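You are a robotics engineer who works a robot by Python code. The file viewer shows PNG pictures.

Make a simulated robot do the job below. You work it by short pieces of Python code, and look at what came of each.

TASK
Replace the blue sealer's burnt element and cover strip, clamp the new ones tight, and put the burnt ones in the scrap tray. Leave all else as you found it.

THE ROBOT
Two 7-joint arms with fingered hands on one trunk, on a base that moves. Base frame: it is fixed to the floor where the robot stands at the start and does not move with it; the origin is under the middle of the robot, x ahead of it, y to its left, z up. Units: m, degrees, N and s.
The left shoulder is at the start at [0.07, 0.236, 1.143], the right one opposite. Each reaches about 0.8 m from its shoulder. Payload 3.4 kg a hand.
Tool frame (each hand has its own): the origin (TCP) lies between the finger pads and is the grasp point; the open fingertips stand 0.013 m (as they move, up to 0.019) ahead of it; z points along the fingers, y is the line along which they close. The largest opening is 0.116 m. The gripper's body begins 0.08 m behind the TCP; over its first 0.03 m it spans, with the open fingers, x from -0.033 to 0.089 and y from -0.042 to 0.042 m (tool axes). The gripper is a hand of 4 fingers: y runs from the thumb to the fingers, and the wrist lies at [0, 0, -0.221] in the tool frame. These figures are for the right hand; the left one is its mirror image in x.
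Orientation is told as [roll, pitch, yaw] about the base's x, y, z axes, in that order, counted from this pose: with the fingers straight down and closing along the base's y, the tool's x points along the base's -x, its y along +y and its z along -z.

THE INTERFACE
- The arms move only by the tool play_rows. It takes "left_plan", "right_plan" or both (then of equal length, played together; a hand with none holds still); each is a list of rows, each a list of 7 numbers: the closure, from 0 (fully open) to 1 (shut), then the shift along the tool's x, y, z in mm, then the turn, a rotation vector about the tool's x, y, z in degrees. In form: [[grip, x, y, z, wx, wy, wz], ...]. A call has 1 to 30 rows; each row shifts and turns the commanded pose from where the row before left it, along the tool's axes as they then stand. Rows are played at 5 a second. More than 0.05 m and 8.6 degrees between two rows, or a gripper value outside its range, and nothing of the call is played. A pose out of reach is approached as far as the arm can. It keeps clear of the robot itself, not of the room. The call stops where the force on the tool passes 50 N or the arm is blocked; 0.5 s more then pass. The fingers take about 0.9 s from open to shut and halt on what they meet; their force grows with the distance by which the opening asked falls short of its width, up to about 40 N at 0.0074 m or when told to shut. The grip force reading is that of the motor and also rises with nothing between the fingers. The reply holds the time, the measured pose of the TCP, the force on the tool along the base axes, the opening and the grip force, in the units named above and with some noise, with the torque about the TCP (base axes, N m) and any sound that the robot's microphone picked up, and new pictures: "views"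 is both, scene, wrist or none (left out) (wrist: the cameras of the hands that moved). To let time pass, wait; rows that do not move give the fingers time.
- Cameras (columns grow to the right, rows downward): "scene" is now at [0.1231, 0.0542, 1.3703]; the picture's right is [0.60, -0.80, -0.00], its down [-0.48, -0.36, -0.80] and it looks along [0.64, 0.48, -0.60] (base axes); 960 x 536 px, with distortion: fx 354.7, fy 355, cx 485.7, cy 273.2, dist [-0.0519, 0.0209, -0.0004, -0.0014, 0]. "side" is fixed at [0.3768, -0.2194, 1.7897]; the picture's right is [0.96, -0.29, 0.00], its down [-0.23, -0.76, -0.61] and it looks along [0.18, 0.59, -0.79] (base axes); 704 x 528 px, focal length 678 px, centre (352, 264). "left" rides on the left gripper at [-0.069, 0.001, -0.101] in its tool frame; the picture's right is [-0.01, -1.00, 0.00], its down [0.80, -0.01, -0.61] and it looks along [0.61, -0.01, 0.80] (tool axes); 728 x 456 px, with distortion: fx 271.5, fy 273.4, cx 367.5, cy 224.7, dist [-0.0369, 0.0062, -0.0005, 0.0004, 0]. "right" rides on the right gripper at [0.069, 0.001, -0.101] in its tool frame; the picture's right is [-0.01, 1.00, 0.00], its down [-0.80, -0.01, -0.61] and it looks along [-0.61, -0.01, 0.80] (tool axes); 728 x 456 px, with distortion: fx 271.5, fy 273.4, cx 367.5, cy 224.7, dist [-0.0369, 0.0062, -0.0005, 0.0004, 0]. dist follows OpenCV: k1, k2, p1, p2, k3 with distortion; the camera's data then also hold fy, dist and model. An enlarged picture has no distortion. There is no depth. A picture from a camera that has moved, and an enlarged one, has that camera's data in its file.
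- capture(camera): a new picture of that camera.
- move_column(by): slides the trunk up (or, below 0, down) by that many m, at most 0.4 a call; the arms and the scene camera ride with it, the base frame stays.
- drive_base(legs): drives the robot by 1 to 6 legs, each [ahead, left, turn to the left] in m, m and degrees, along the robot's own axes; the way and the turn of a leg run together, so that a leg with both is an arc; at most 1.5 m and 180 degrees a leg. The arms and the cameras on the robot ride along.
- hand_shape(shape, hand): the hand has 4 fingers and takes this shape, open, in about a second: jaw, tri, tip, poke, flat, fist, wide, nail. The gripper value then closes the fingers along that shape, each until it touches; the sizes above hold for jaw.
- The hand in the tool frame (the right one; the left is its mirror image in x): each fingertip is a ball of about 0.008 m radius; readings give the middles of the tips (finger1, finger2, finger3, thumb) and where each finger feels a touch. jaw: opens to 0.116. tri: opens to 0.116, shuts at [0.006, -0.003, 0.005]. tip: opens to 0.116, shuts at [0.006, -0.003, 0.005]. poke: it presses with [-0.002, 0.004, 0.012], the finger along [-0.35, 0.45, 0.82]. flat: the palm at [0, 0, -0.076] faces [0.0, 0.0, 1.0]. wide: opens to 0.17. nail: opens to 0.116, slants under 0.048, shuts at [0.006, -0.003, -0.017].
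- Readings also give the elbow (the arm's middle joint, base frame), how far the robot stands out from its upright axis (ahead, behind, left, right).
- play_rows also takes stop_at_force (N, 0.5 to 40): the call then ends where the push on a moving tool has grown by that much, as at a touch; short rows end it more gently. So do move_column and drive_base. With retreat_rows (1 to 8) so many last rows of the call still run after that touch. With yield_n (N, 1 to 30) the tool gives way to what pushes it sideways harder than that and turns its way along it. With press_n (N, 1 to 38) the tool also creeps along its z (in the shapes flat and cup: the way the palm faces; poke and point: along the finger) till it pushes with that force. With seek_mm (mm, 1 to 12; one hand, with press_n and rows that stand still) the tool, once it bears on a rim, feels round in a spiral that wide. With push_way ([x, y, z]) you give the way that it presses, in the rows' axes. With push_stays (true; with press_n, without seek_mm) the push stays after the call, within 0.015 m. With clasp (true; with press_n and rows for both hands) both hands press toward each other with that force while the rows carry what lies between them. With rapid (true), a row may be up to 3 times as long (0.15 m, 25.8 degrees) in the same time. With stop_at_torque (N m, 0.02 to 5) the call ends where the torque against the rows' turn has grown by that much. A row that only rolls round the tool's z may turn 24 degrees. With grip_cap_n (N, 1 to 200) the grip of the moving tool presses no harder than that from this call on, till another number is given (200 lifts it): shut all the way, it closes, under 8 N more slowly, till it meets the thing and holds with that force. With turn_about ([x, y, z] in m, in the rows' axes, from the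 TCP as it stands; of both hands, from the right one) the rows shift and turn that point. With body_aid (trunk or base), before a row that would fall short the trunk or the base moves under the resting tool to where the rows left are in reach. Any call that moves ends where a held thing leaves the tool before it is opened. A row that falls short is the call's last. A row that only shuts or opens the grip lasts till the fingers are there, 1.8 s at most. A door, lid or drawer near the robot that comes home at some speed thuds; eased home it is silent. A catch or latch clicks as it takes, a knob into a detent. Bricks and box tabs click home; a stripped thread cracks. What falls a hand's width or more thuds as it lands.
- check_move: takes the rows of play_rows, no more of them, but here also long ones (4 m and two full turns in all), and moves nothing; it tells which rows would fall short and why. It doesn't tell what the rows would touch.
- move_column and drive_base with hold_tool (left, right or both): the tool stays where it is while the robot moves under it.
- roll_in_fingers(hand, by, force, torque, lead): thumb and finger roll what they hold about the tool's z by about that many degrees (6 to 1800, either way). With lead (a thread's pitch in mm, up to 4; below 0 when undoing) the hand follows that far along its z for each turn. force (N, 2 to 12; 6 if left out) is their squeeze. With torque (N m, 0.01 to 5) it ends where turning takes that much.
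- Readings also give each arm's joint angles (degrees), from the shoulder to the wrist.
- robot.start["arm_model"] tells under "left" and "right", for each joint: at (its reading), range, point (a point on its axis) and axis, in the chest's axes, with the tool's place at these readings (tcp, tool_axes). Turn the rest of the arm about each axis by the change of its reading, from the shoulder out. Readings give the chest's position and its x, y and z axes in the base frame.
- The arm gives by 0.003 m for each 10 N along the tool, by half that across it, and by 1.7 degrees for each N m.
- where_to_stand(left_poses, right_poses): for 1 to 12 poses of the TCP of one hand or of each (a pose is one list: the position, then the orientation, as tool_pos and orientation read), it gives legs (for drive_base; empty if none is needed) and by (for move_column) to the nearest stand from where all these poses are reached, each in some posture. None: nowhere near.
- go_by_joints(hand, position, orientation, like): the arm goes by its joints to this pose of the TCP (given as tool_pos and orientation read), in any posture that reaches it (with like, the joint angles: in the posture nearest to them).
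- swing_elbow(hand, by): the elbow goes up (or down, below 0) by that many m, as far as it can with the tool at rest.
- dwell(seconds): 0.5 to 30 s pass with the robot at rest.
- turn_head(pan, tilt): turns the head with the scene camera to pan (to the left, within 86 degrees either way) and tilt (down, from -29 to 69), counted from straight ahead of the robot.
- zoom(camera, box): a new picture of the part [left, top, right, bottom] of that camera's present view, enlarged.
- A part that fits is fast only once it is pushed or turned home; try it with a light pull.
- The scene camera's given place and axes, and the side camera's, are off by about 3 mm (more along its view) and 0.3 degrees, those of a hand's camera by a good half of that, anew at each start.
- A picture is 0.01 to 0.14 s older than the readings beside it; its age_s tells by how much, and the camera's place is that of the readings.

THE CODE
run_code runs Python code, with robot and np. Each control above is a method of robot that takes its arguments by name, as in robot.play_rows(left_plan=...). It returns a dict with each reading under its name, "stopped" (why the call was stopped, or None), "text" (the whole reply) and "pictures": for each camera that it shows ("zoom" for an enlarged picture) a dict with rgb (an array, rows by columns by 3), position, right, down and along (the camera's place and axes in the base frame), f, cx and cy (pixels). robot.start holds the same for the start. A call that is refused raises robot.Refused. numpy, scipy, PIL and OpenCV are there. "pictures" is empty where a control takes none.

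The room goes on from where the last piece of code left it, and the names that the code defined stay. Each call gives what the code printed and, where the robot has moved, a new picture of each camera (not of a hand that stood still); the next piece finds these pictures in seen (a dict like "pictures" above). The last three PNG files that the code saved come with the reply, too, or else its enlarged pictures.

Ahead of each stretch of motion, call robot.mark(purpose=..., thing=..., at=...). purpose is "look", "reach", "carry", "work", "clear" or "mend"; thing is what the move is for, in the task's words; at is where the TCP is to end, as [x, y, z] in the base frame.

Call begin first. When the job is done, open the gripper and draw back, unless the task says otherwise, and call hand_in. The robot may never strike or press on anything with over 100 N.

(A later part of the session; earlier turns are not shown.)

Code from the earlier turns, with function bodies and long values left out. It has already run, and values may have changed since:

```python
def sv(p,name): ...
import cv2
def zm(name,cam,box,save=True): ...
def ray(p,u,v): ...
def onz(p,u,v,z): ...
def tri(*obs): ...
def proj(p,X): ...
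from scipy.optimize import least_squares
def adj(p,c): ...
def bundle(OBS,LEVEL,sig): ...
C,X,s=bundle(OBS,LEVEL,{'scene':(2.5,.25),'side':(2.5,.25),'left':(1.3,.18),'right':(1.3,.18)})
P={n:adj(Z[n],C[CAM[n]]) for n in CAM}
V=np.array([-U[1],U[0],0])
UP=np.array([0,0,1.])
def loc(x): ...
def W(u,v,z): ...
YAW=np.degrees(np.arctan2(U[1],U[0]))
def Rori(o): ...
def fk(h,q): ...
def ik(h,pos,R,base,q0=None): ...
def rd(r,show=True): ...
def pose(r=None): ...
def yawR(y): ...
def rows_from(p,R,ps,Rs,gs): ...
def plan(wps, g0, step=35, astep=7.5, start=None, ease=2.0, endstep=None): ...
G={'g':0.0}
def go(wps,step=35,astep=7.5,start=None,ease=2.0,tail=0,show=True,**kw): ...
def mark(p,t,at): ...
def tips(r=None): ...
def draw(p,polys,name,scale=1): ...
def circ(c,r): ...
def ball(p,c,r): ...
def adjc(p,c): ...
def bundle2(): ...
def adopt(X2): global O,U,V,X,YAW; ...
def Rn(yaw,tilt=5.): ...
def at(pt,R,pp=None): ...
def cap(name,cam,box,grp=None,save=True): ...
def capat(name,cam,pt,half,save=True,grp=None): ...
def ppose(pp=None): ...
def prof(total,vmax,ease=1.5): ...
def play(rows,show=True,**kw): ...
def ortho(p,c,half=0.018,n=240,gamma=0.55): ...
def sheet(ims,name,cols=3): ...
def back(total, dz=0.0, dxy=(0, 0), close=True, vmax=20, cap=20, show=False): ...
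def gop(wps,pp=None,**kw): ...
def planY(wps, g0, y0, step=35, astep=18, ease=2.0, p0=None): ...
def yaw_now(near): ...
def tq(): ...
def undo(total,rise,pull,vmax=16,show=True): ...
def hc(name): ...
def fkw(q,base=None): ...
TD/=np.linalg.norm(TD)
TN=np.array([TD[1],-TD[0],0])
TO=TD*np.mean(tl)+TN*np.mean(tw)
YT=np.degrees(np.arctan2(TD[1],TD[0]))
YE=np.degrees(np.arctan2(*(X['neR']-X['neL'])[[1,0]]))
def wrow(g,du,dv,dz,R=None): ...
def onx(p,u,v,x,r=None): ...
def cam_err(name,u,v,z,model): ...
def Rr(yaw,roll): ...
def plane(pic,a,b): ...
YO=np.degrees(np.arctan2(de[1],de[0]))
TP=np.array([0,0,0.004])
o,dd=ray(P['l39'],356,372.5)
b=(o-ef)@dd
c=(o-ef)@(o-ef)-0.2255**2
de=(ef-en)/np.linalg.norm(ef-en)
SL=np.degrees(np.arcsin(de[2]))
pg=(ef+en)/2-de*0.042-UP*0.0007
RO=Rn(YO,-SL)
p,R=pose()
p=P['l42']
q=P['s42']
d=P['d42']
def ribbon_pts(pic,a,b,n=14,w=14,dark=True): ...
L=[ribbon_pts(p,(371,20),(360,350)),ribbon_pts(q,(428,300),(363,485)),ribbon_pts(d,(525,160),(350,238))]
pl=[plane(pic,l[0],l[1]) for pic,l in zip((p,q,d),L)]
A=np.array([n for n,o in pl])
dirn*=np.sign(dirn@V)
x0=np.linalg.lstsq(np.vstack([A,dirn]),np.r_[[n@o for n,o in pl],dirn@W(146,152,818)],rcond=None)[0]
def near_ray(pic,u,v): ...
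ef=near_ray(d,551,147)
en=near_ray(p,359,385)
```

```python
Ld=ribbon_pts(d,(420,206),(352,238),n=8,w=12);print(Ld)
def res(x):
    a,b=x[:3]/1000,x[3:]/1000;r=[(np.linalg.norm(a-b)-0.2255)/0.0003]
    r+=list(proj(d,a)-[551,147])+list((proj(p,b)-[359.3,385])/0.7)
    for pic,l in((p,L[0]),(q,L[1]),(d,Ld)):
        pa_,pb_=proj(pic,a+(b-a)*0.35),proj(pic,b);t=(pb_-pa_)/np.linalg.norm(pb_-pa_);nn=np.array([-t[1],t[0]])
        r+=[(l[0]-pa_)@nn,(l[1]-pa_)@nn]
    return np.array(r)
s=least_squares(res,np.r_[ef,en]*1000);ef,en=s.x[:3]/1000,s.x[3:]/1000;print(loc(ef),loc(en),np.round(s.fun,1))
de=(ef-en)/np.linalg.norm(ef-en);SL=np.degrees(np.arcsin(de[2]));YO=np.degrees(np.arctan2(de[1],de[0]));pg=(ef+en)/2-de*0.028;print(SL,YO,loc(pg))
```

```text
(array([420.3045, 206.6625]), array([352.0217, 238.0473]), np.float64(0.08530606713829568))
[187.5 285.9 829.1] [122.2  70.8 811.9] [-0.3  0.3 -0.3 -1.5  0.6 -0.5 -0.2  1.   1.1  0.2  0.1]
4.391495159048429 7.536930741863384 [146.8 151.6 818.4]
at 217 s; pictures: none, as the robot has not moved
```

```python
NP=np.array([0,0,-0.0125]);RO=Rn(YO,-SL)
r=gop([(pg+UP*0.012,RO,0.93),(pg,RO,0.93)],pp=NP,step=12,ease=1.5)
print(loc(ppose(NP)[0]));cap('l43','left',[282,150,462,300])
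r=play([[1,0,0,0,0,0,0]]*3,grip_cap_n=14);p=cap('l44','left',[282,150,462,380]);
```

```text
clock: 219.1 | left_tool_pos: [0.647, 0.2227, 0.8064] | left_orientation: [0.0, -4.2, 7.6] | left_contact_force: [0.6, -0.5, 0.6] | left_ft_torque: [0.02, 0.0, 0.0] | left_finger_gap: 0.0091 | left_grasp_force: 0.0 | left_fingertips: [[-0.0188, 0.013, -0.0169], [0.0181, 0.0123, -0.018], [0.0184, -0.0129, -0.0167], [-0.0189, -0.0122, -0.0175]] | left_joint angles: [68.6, 68.0, -87.0, 99.1, 75.5, -72.2, 145.1] | left joints allow a turn about the tool's z of: [310.0, -20.0]
[146.7 151.7 818.9]
clock: 220.6 | left_tool_pos: [0.6473, 0.2218, 0.8058] | left_orientation: [-0.1, -4.2, 7.6] | left_contact_force: [-0.9, -1.0, 2.5] | left_mean force: [-0.07, 0.04, 1.67] | left_ft_torque: [0.0, 0.01, 0.01] | left_finger_gap: 0.0 | left_grasp_force: 10.2 | left_fingertips: [[-0.0188, 0.0056, -0.0184], [0.0193, 0.0063, -0.0183], [0.019, -0.005, -0.018], [-0.0188, -0.0048, -0.0178]] | left_touch: [[-0.0193, 0.0022, -0.011], [0.0174, 0.0023, -0.012], [0.0186, -0.0005, -0.0122], [-0.0191, -0.0014, -0.0104]] | left_joint angles: [68.6, 68.0, -86.9, 99.1, 75.6, -72.2, 145.0] | left joints allow a turn about the tool's z of: [310.0, -20.0]
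at 221 s; pictures: scene, left, side, l43.png, l44.png
```

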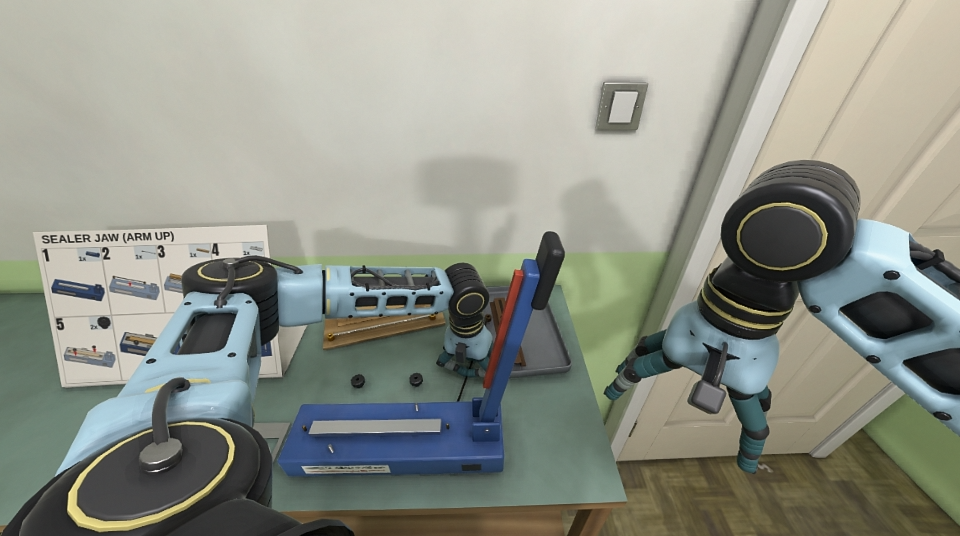

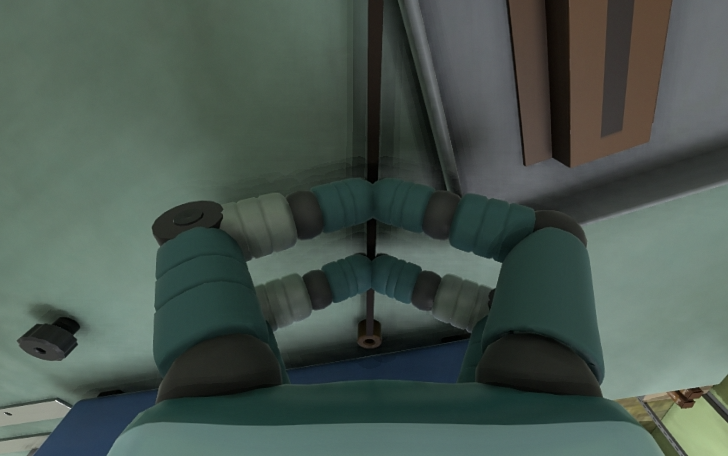

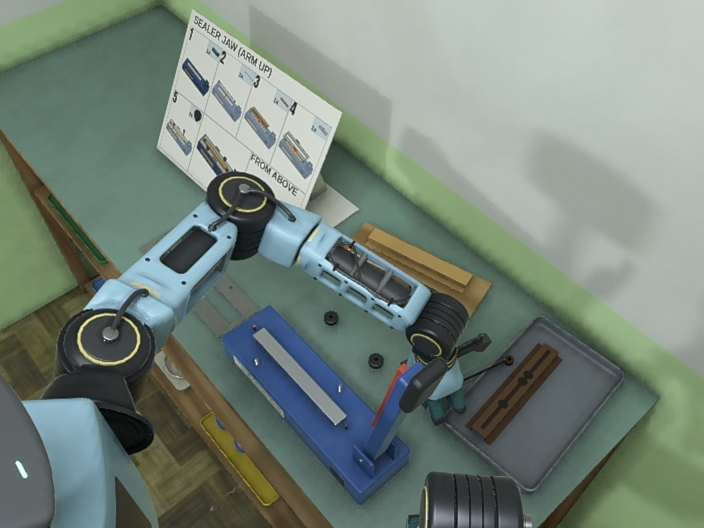

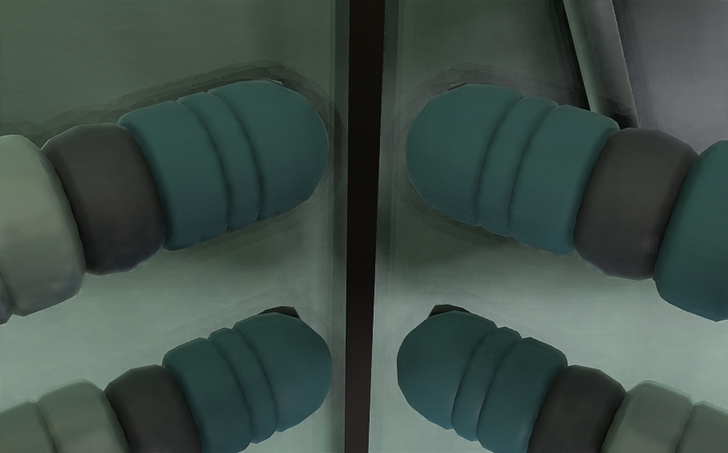

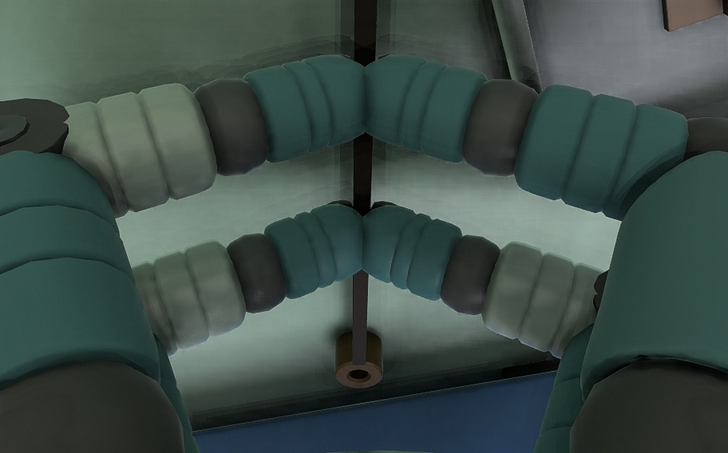

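```python
r=play([wrow(1,0,0,x) for x in(2,4,6,7,7,5,2)])
p=cap('l45','left',[282,150,462,380]);q=cap('s42','scene',[420,300,540,410]);d=cap('d42','side',[400,330,540,435])
```

```text
clock: 222.6 | left_tool_pos: [0.6462, 0.2227, 0.8374] | left_orientation: [-0.1, -4.2, 7.7] | left_contact_force: [0.3, 0.8, -0.7] | left_ft_torque: [-0.01, 0.0, -0.01] | left_finger_gap: 0.0 | left_grasp_force: 14.4 | left_fingertips: [[-0.0188, 0.0056, -0.0184], [0.0188, 0.0046, -0.0177], [0.019, -0.005, -0.018], [-0.0188, -0.0048, -0.0178]] | left_touch: [[-0.0193, 0.0023, -0.0111], [0.0165, 0.002, -0.0109], [0.019, -0.0007, -0.0106], [-0.0185, -0.0014, -0.0094]] | left_joint angles: [71.0, 69.7, -84.6, 101.6, 77.4, -76.5, 144.9] | left joints allow a turn about the tool's z of: [310.0, -20.0]
at 223 s; pictures: scene, left, side, l45.png, s42.png, d42.png
```

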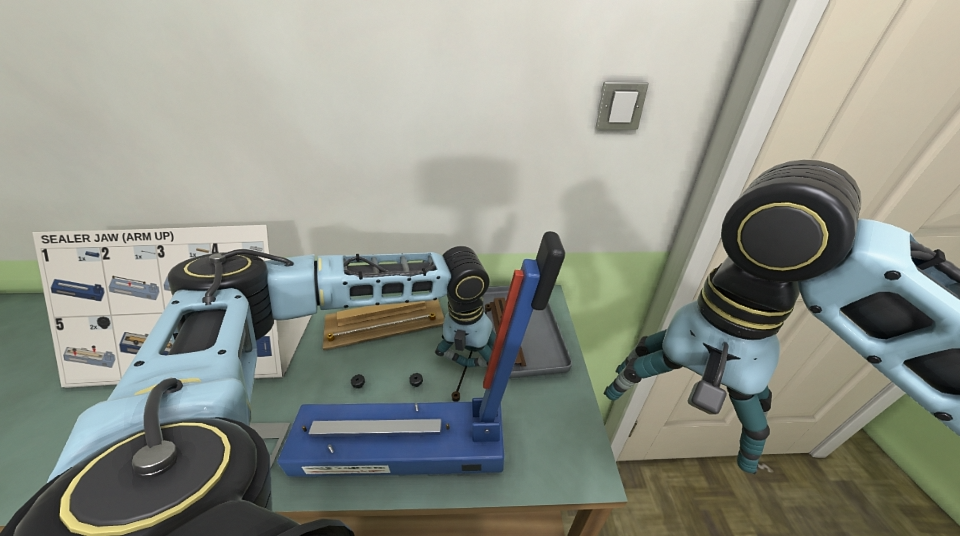

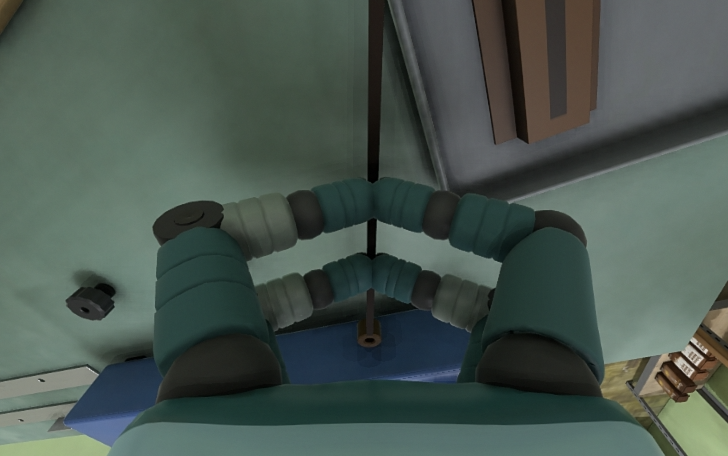

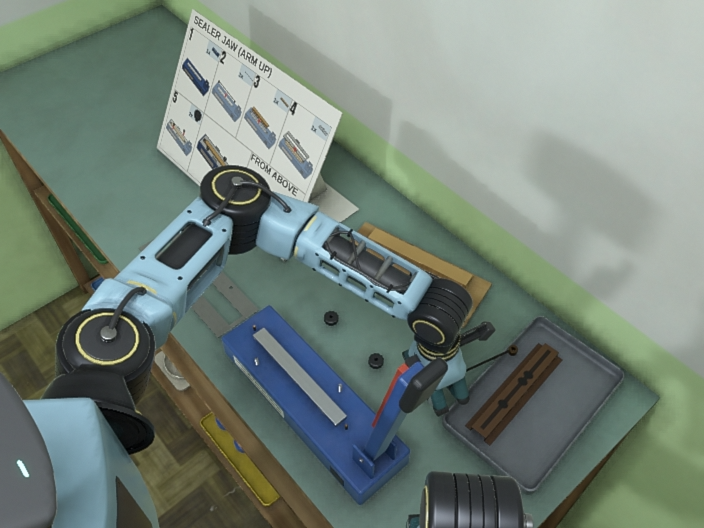

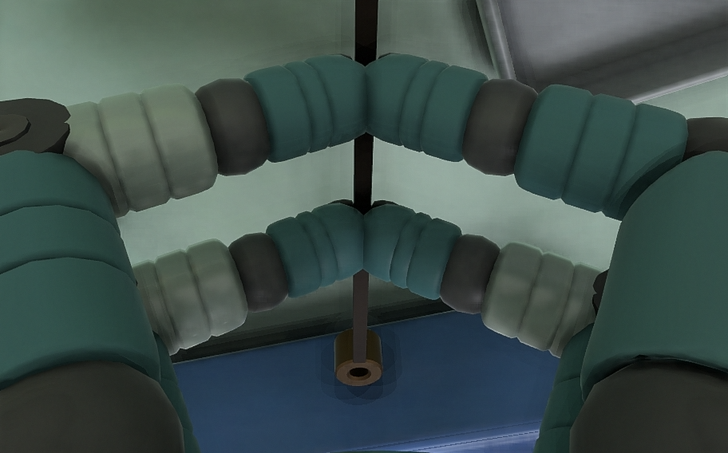

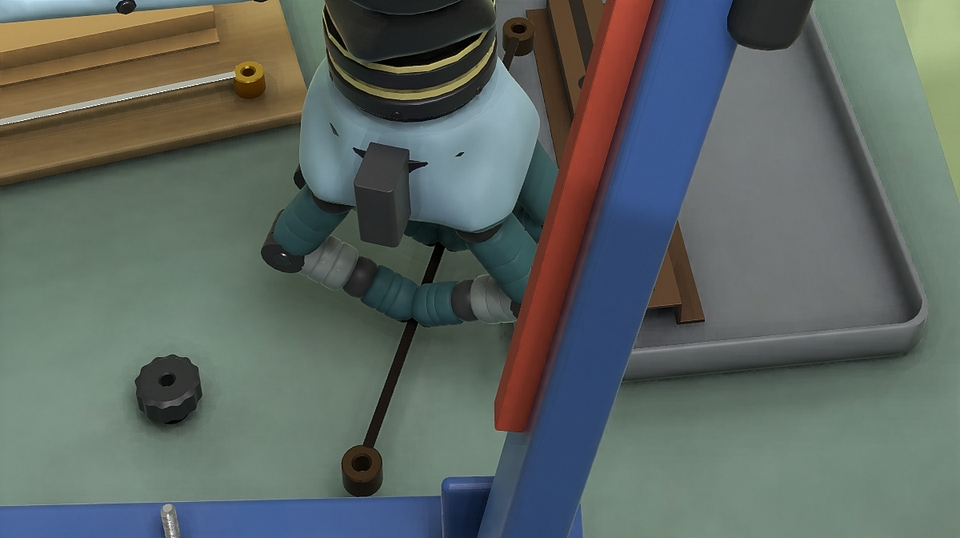

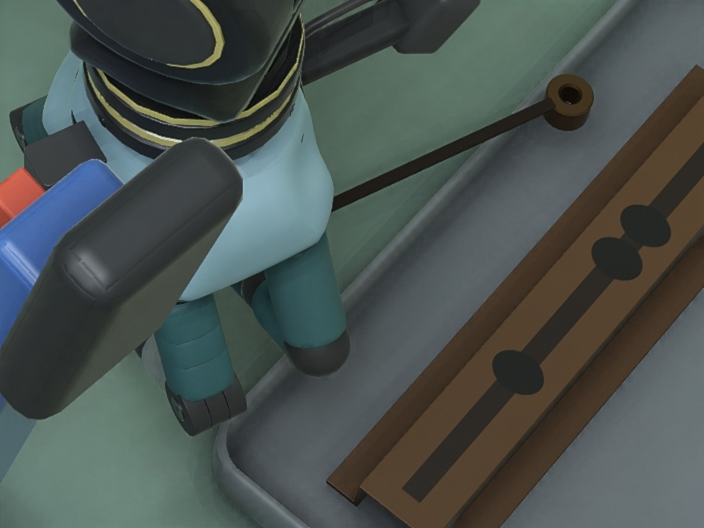

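```python
print(loc(tri((P['s42'],518,31),(P['d42'],569,94))[0]),loc(ppose(NP)[0]))
pt=TO+TN*0.019-TD*0.028+UP*0.8155;RT=Rr(YT,5)
mark('carry','burnt element',at(pt,RT,NP))
r=gop([(pt+UP*0.034-TN*0.006,RT,1),(pt+UP*0.006,RT,1)],pp=NP,step=20,astep=5,ease=2.5)
print(loc(ppose(NP)[0]),loc(r['left_elbow']))
p=cap('l46','left',[282,150,462,380]);d=cap('d43','side',[420,290,650,500])
```

```text
[185.9 288.9 855.7] [146.4 151.  849.9]
clock: 225.5 | left_tool_pos: [0.7868, 0.1423, 0.812] | left_orientation: [-5.0, 0.0, 29.3] | left_contact_force: [0.4, -0.5, -0.6] | left_ft_torque: [0.02, -0.01, 0.02] | left_finger_gap: 0.0 | left_grasp_force: 13.8 | left_fingertips: [[-0.0188, 0.0056, -0.0184], [0.0188, 0.0046, -0.0177], [0.019, -0.005, -0.018], [-0.0188, -0.0048, -0.0178]] | left_touch: [[-0.0184, 0.0021, -0.0107], [0.0199, 0.0024, -0.0108], [0.0185, -0.0015, -0.011], [-0.0196, -0.0024, -0.0104]] | left_joint angles: [72.9, 30.7, -79.7, 41.9, 82.1, -75.8, 143.5] | left joints allow a turn about the tool's z of: [310.0, -30.0]
[276.9 246.5 824.5] [  50.5   24.7 1091.4]
at 225 s; pictures: scene, left, side, l46.png, d43.png
```

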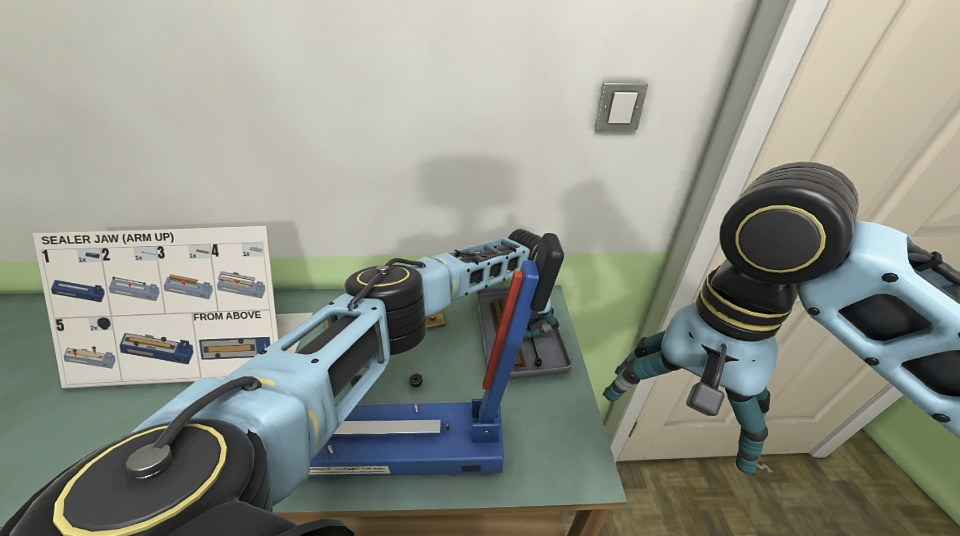

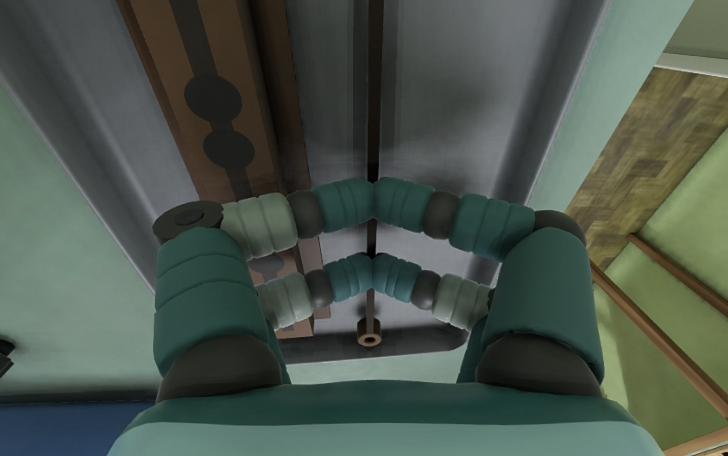

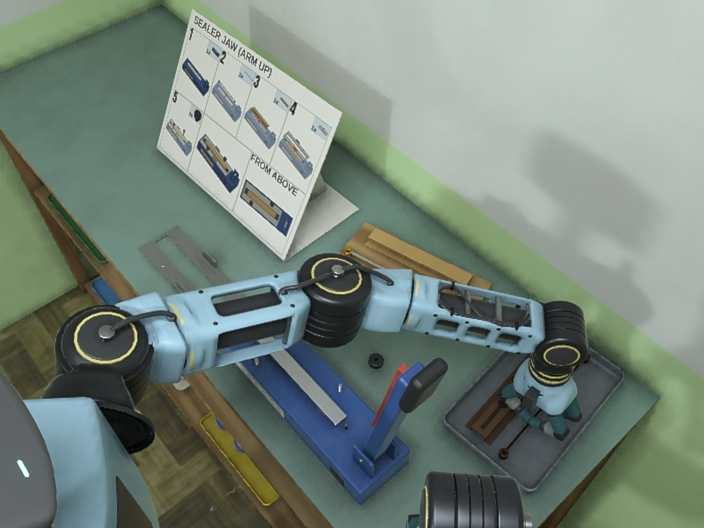

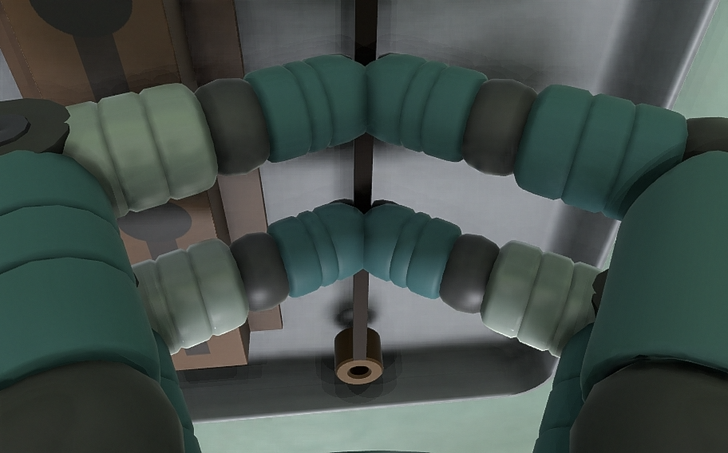

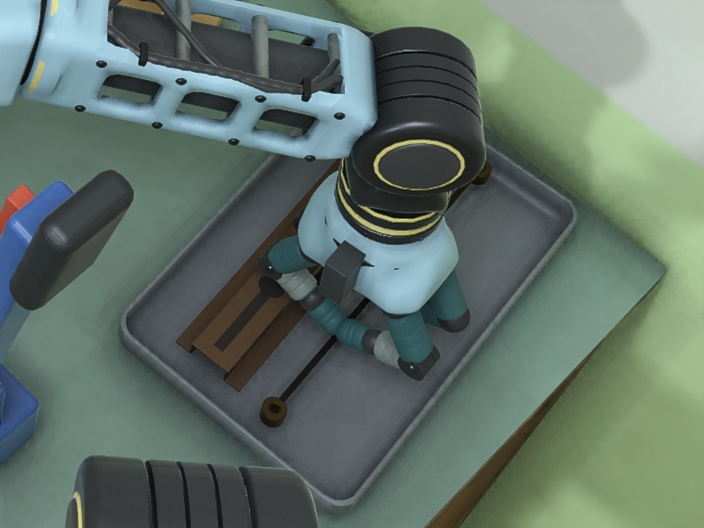

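```python
r=play([wrow(1,0,0,-2)]*4,stop_at_force=1.5,show=False);print(loc(ppose(NP)[0]))
p,R=pose();mark('clear','burnt element',p+UP*0.05)
r=play([[0.9,0,0,0,0,0,0]],show=False)
ne=(X['neL']+X['neR'])/2;RN=yawR(YE)
mark('reach','new element',at(ne,RN,NP))
p,R=ppose(NP)
r=gop([(p+UP*0.055,R,0.9),(ne+UP*0.06,RN,0.9),(ne+UP*0.022,RN,0.92)],pp=NP,step=40,astep=8.3,ease=2.5)
print(loc(ppose(NP)[0]),loc(ne))
p=cap('l47','left',[212,0,532,380],save=False);q=cap('s47','scene',[310,280,460,364],save=False);d=cap('d47','side',[320,210,510,345],save=False)
mk3=[([X['neL']+(X['neR']-X['neL'])*t for t in np.linspace(0,1,12)],'red'),(circ(X['neL'],.007),'red'),(circ(X['neR'],.007),'red')]+[([X[k]],'cyan') for k in('ncFL','ncNL','ncFR','ncNR')]
for pp_,n in((p,'a.png'),(q,'b.png'),(d,'c.png')): draw(pp_,mk3,n)
```

```text
STOPPED stopped in row 4 (left hand): the force on the tool changed by as much as was asked; the commanded pose now lies on the row's line, as far along as the tool got
[278.  247.5 816.2]
clock: 231.7 | left_tool_pos: [0.6735, 0.453, 0.8291] | left_orientation: [0.0, -0.1, -49.9] | left_contact_force: [0.3, 1.2, -0.3] | left_ft_torque: [-0.03, 0.01, 0.02] | left_finger_gap: 0.0091 | left_grasp_force: 0.1 | left_fingertips: [[-0.0195, 0.0115, -0.0173], [0.0197, 0.0126, -0.0179], [0.0193, -0.0129, -0.0182], [-0.0189, -0.0132, -0.0167]] | left_joint angles: [62.5, 76.3, -75.7, 65.5, 89.4, -75.8, 42.5] | left joints allow a turn about the tool's z of: [210.0, -130.0]
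[-51.8 271.9 841.6] [-52.3 273.3 819.5]
at 232 s; pictures: scene, left, side, a.png, b.png, c.png
```

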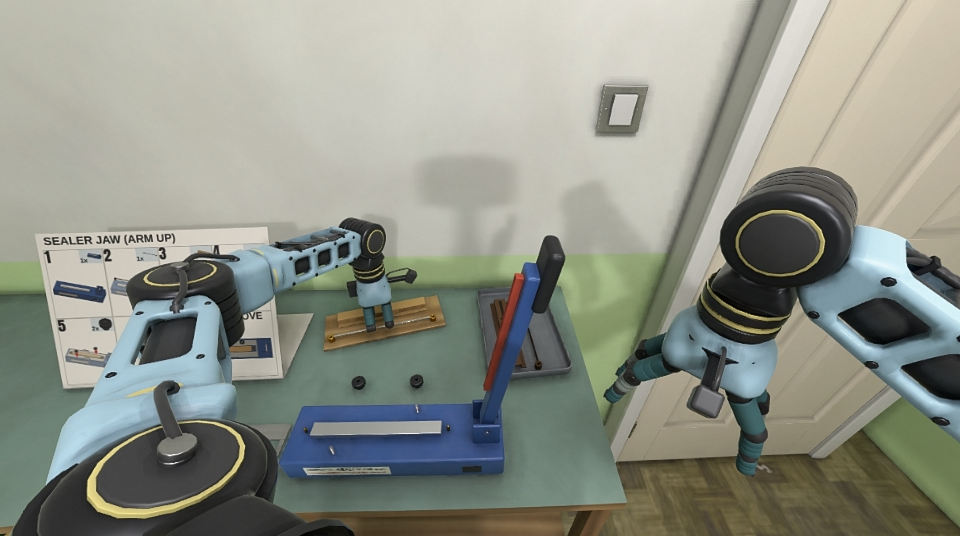

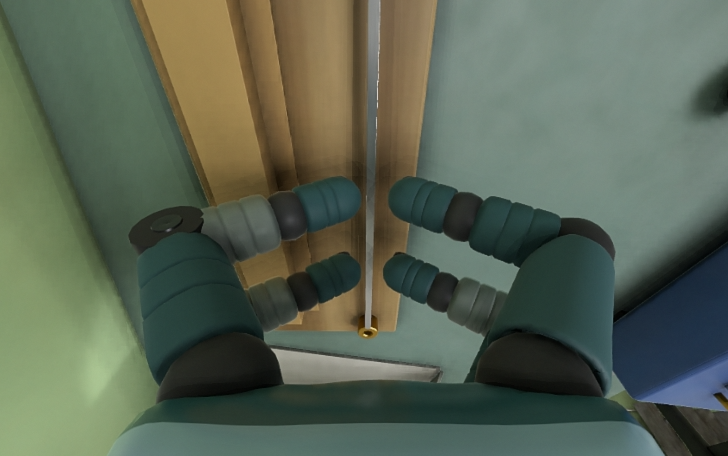

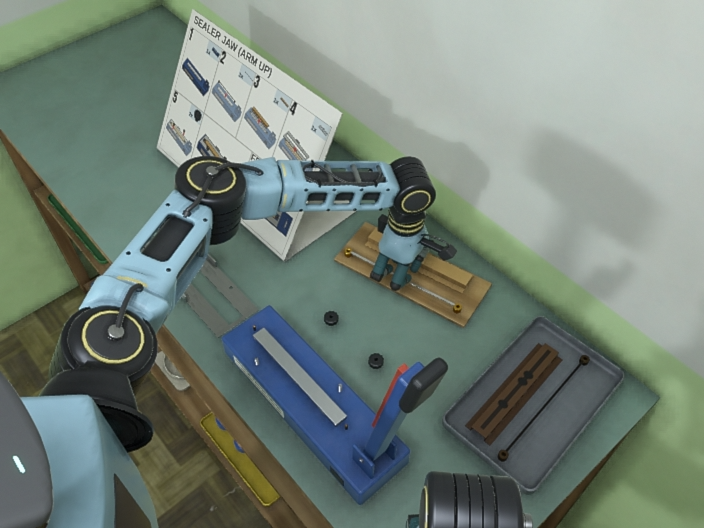

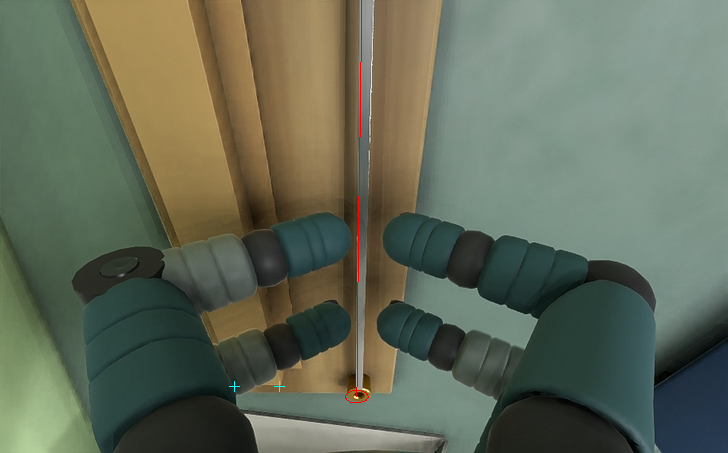

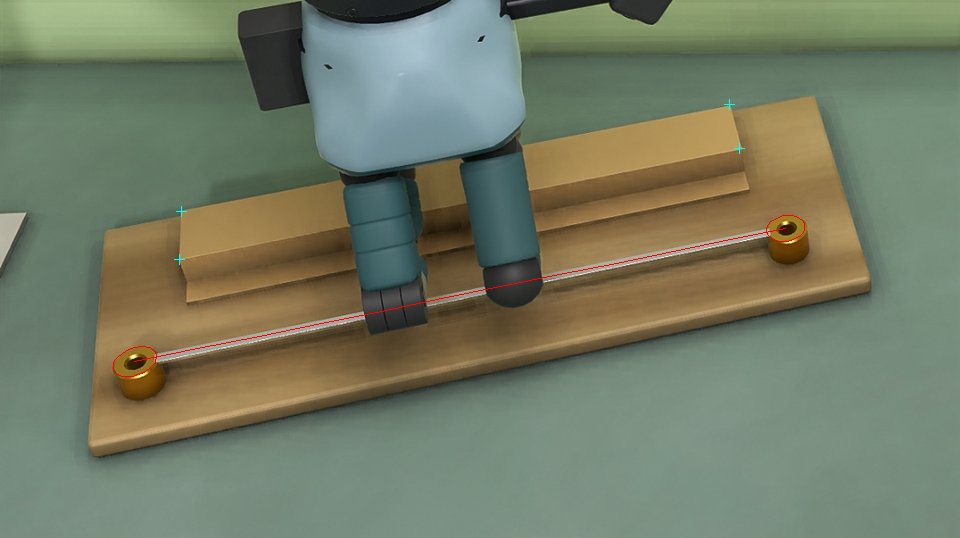

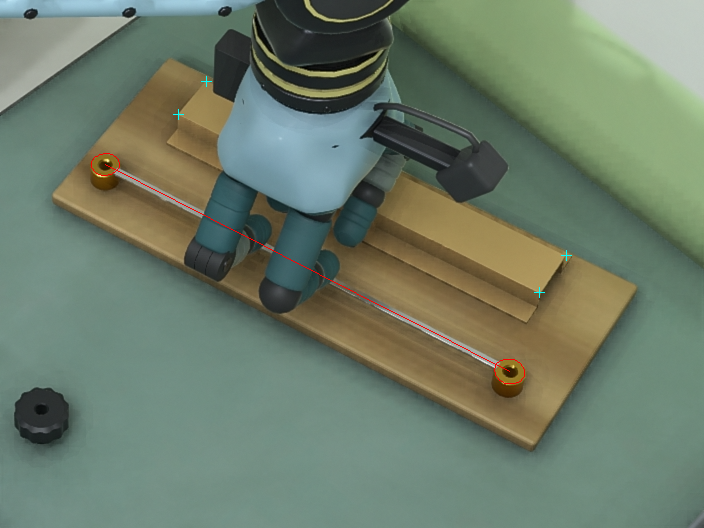

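```python
tg=ne-RN[:,1]*0.0007
r=gop([(tg,RN,0.93)],pp=NP,step=9,ease=1.5)
print(loc(ppose(NP)[0]));cap('l48','left',[282,150,462,380])
```

```text
clock: 233.0 | left_tool_pos: [0.6743, 0.4537, 0.8076] | left_orientation: [0.0, -0.1, -50.5] | left_contact_force: [-0.6, 0.1, -0.5] | left_ft_torque: [-0.01, -0.01, 0.0] | left_finger_gap: 0.0078 | left_grasp_force: 0.1 | left_fingertips: [[-0.0195, 0.0115, -0.0173], [0.0189, 0.012, -0.0179], [0.0191, -0.0123, -0.0178], [-0.0188, -0.0114, -0.0165]] | left_joint angles: [60.1, 74.5, -76.2, 62.8, 90.0, -72.8, 40.9] | left joints allow a turn about the tool's z of: [210.0, -130.0]
[-52.1 272.9 820.1]
at 233 s; pictures: scene, left, side, l48.png
```

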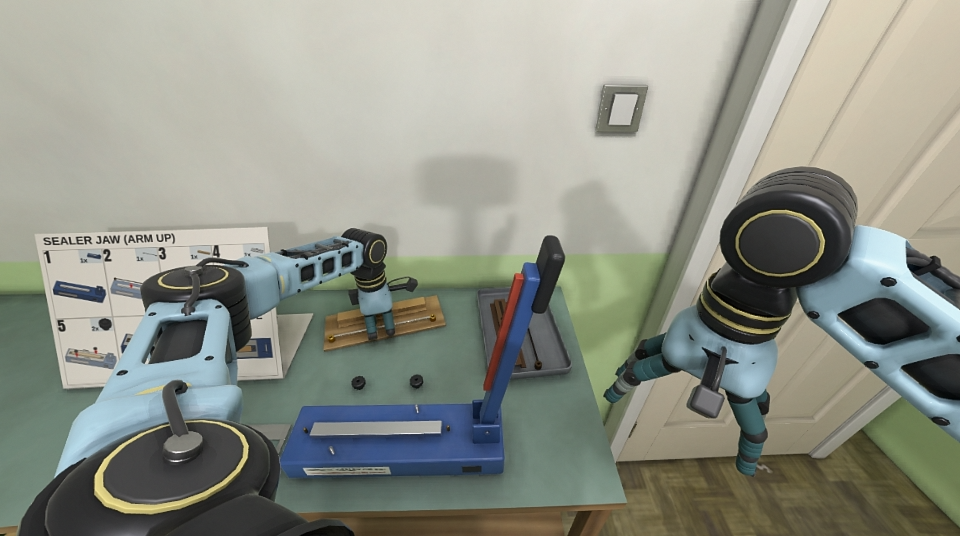

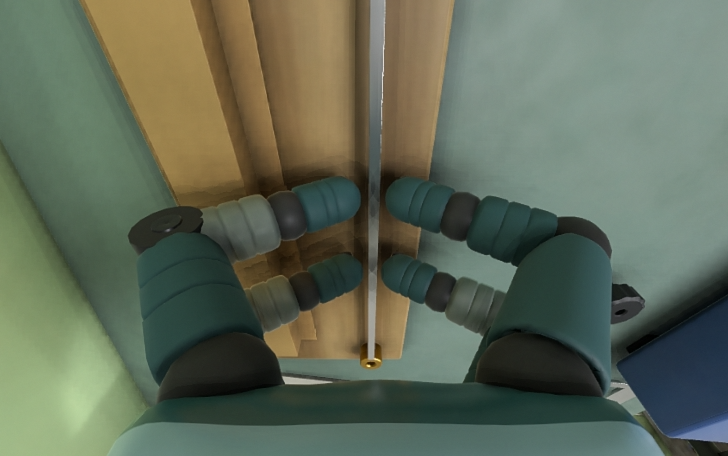

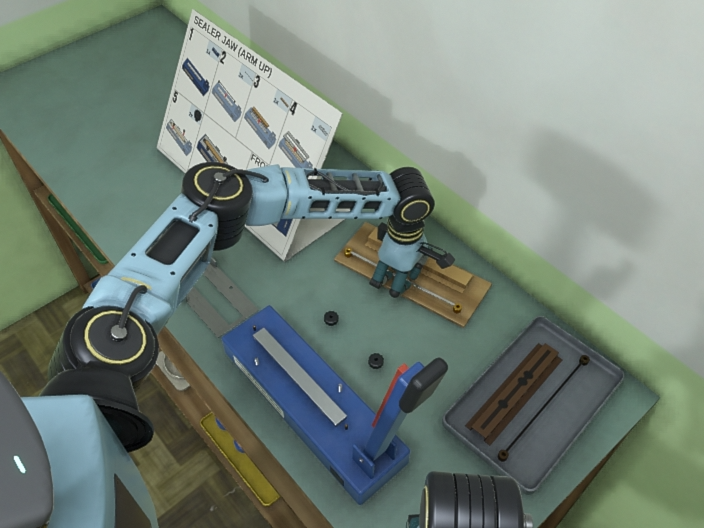

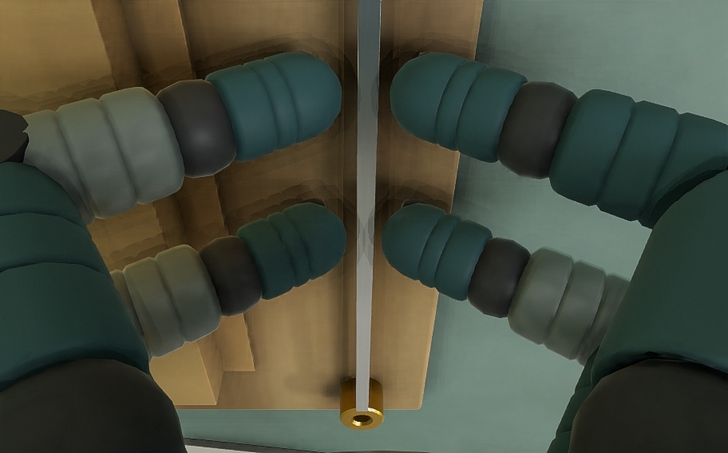

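```python
r=play([[1,0,0,0,0,0,0]]*4,grip_cap_n=14);p=cap('l49','left',[282,150,462,380]);
```

```text
clock: 234.7 | left_tool_pos: [0.6732, 0.4536, 0.8078] | left_orientation: [0.0, -0.2, -50.3] | left_contact_force: [0.5, -1.1, 3.2] | left_mean force: [-0.17, -0.05, 2.14] | left_ft_torque: [0.05, 0.02, 0.05] | left_finger_gap: 0.0 | left_grasp_force: 12.2 | left_fingertips: [[-0.0184, 0.0049, -0.0183], [0.0188, 0.006, -0.0179], [0.0188, -0.006, -0.0177], [-0.019, -0.005, -0.0186]] | left_touch: [[-0.0207, 0.002, -0.0114], [0.017, 0.0014, -0.0107], [0.0204, -0.002, -0.0105], [-0.0212, -0.0015, -0.0114]] | left_joint angles: [60.2, 74.5, -76.1, 62.8, 90.0, -73.0, 41.0] | left joints allow a turn about the tool's z of: [210.0, -130.0]
at 235 s; pictures: scene, left, side, l49.png
```

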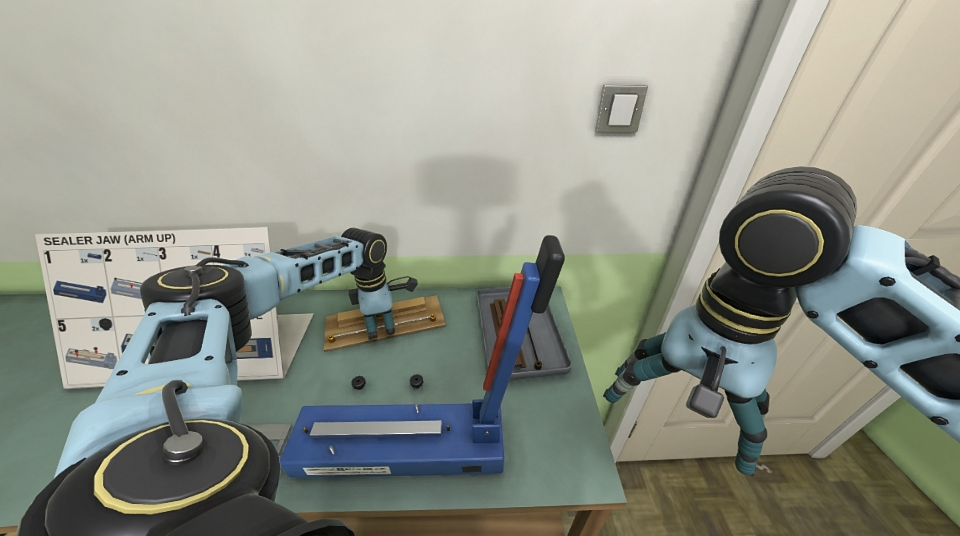

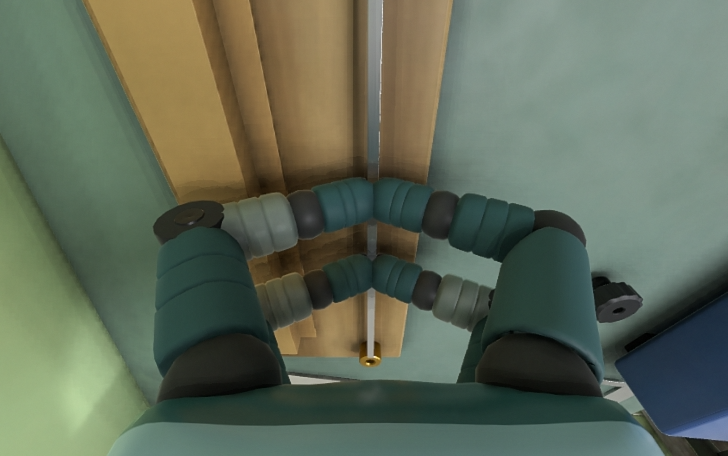

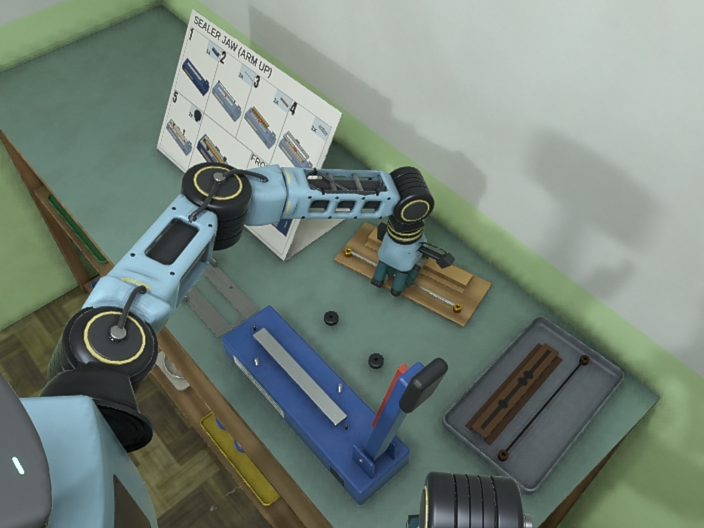

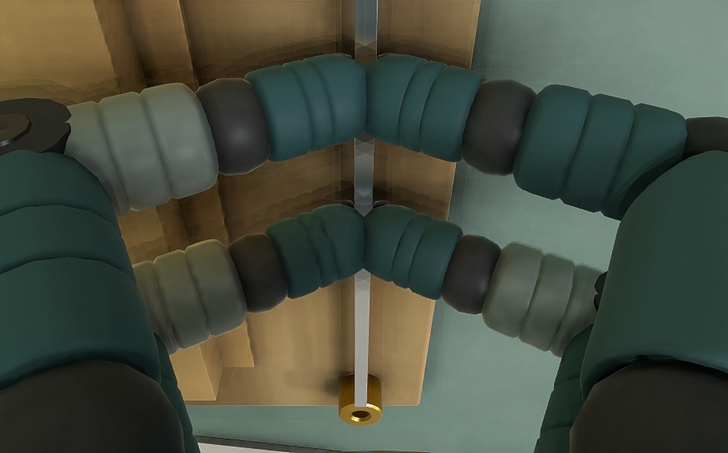

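```python
RS=yawR(YAW);NP=np.array([0,0,-0.011])
mark('carry','new element',at(W(0,0,867.6),RS,NP))
r=play([wrow(1,0,0,x) for x in(2,3,4,4,2)]);cap('l49','left',[282,150,462,380])
assert r['text'].split('left_touch:')[1].split('\n')[0].count('[')>=5
p,R=ppose(NP)
wps=[(p+UP*0.02-V*0.02,R,1),(W(-15,100,893),RS,1),(W(0,0,893),RS,1),(W(0,0,885),RS,1)]
print(robot.check_move(left_plan=plan([(at(a,b,NP),b,g) for a,b,g in wps],1,step=22,astep=5,ease=3))['text'])
r=gop(wps,pp=NP,step=22,astep=5,ease=3)
print(loc(ppose(NP)[0]),r['chest position'])
cap('l50','left',[322,310,422,385]);cap('s50','scene',[285,375,475,481]);cap('d50','side',[225,295,395,440]);
```

```text
clock: 236.2 | left_tool_pos: [0.6736, 0.4542, 0.8212] | left_orientation: [-0.1, -0.2, -50.4] | left_contact_force: [-0.3, -0.5, -1.1] | left_ft_torque: [0.01, 0.02, 0.0] | left_finger_gap: 0.0 | left_grasp_force: 14.1 | left_fingertips: [[-0.0202, 0.0049, -0.0176], [0.0188, 0.006, -0.0179], [0.0188, -0.006, -0.0177], [-0.019, -0.005, -0.0186]] | left_touch: [[-0.0167, 0.0027, -0.0109], [0.0199, 0.0017, -0.0091], [0.0161, -0.0021, -0.0113], [-0.0159, -0.0023, -0.0111]] | left_joint angles: [61.2, 75.7, -75.4, 64.5, 89.6, -74.7, 41.5] | left joints allow a turn about the tool's z of: [210.0, -130.0]
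every row is in reach
left fingertips at the last pose, as now bent (base frame): [[0.46, 0.277, 0.892], [0.446, 0.312, 0.892], [0.435, 0.307, 0.892], [0.451, 0.272, 0.892]]
clock: 239.9 | left_tool_pos: [0.449, 0.292, 0.8745] | left_orientation: [0.1, 0.3, -65.3] | left_contact_force: [-0.5, 0.3, -0.8] | left_ft_torque: [0.0, -0.02, 0.0] | left_finger_gap: 0.0 | left_grasp_force: 14.6 | left_fingertips: [[-0.0202, 0.0049, -0.0176], [0.0196, 0.005, -0.0183], [0.0188, -0.006, -0.0177], [-0.0179, -0.0046, -0.019]] | left_touch: [[-0.0172, 0.0006, -0.0119], [0.0211, 0.0018, -0.0104], [0.0155, -0.003, -0.0113], [-0.0166, -0.0025, -0.0121]] | left_joint angles: [63.8, 112.5, -84.2, 142.8, 80.7, -71.1, 71.0] | left joints allow a turn about the tool's z of: [240.0, -100.0]
[  2.1   0.9 885.5] [0.1081, -0.007, 1.162]
at 240 s; pictures: scene, left, side, l50.png, s50.png, d50.png
```

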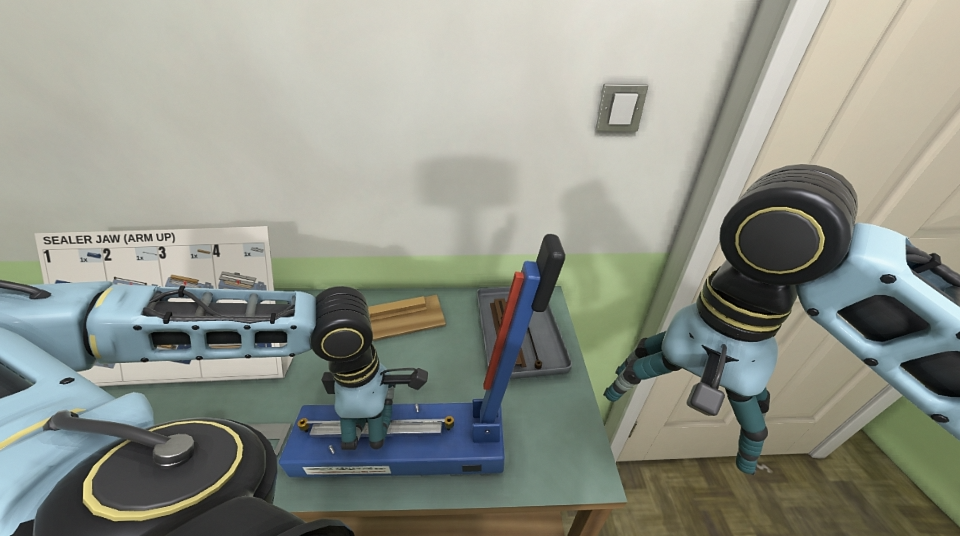

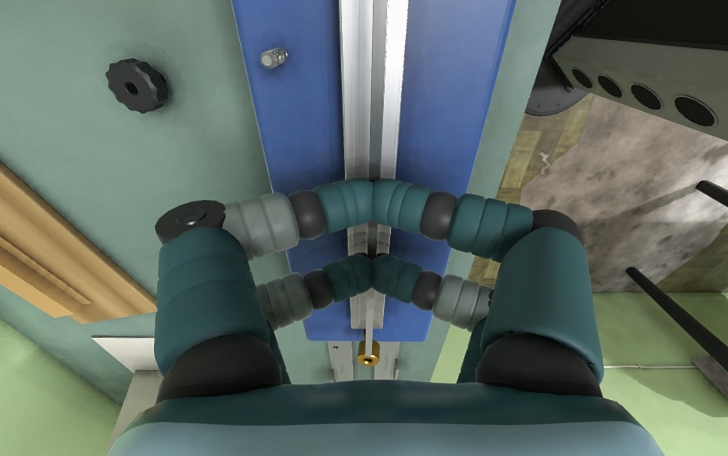

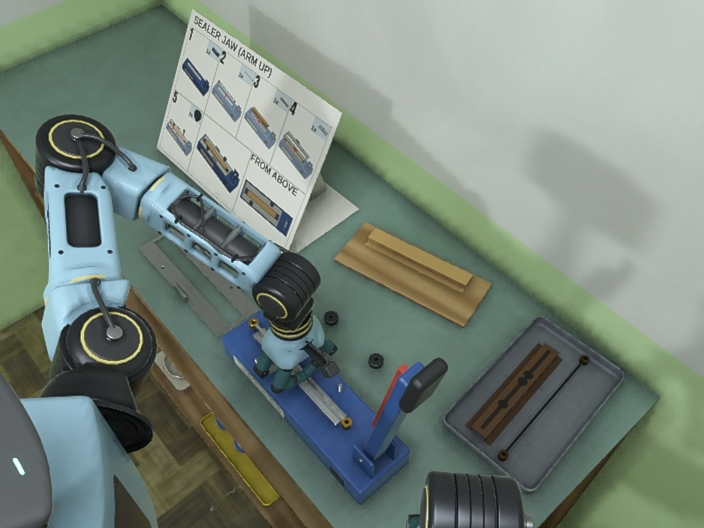

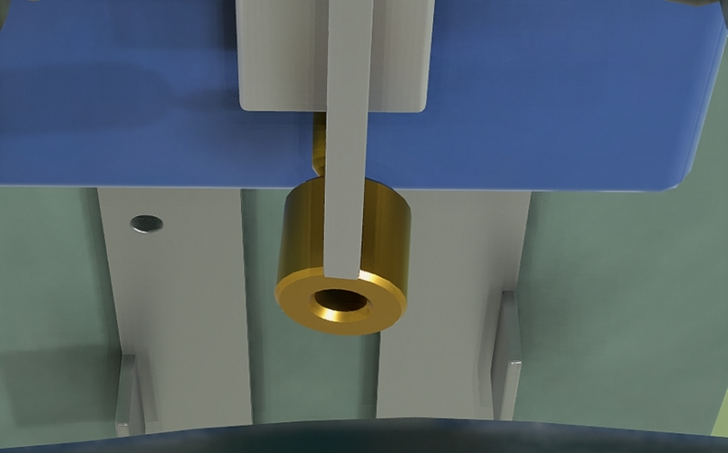

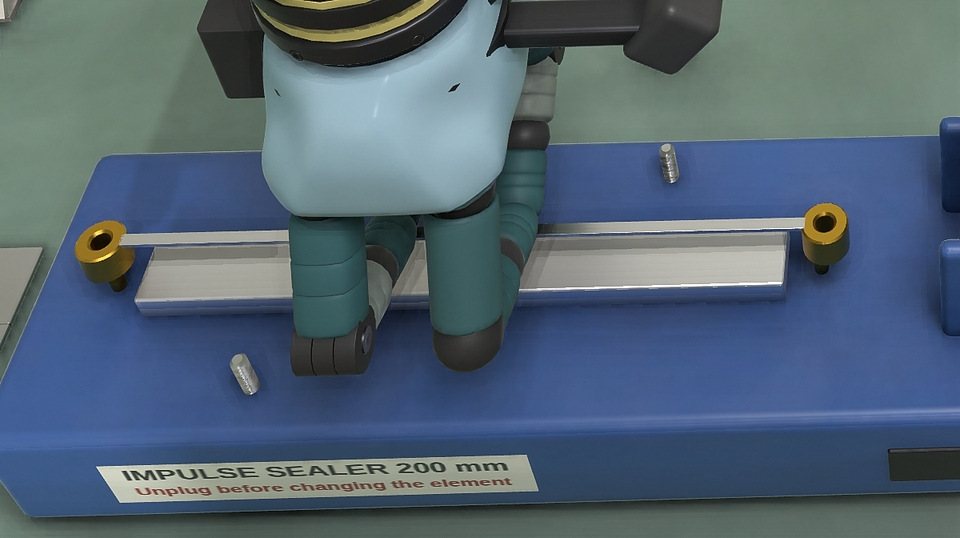

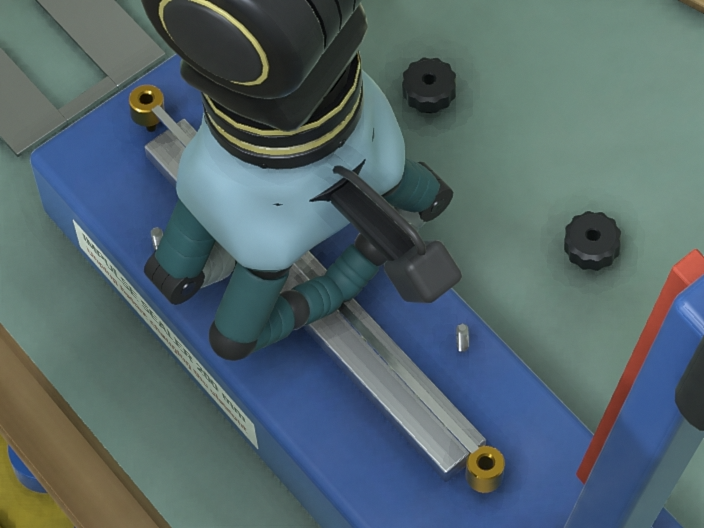

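```python
def crop_pair(tag):
    ims=[]
    for nm,cam,pt,half in((tag+'sL','scene',W(-113,0,872),16),(tag+'sR','scene',W(113,0,872),16),(tag+'dL','side',W(-113,0,872),16),(tag+'dR','side',W(113,0,872),16)):
        p=capat(nm,cam,pt,half,save=False);h,w=p['rgb'].shape[:2];u,v=proj(p,pt);x0=int(np.clip(u-200,0,w-400));y0=int(np.clip(v-200,0,h-400))
        p=dict(p);p['rgb']=p['rgb'][y0:y0+400,x0:x0+400].copy();p['cx']-=x0;p['cy']-=y0;P[nm]=p;ims.append(p['rgb'])
    return ims
ims=crop_pair('e1');sheet([(255*(i/255.)**0.7).astype('u1') for i in ims],'a.png',2)
q=P['s50'];d=P['d50']
print('studB',loc(tri((q,666,148),(d,463,328))[0]),'studA',loc(tri((q,239,360),(d,156.5,233))[0]))
print('L',loc(tri((q,101,240),(d,146.5,98.5))[0]),'R',loc(tri((q,825.5,221),(d,485.5,462))[0]))
```

```text
studB [ 60.   34.8 871.4] studA [-59.5 -34.3 872.4]
L [-110.5   -0.8  883.8] R [116.4  -1.7 885.6]
at 240 s; pictures: a.png
```

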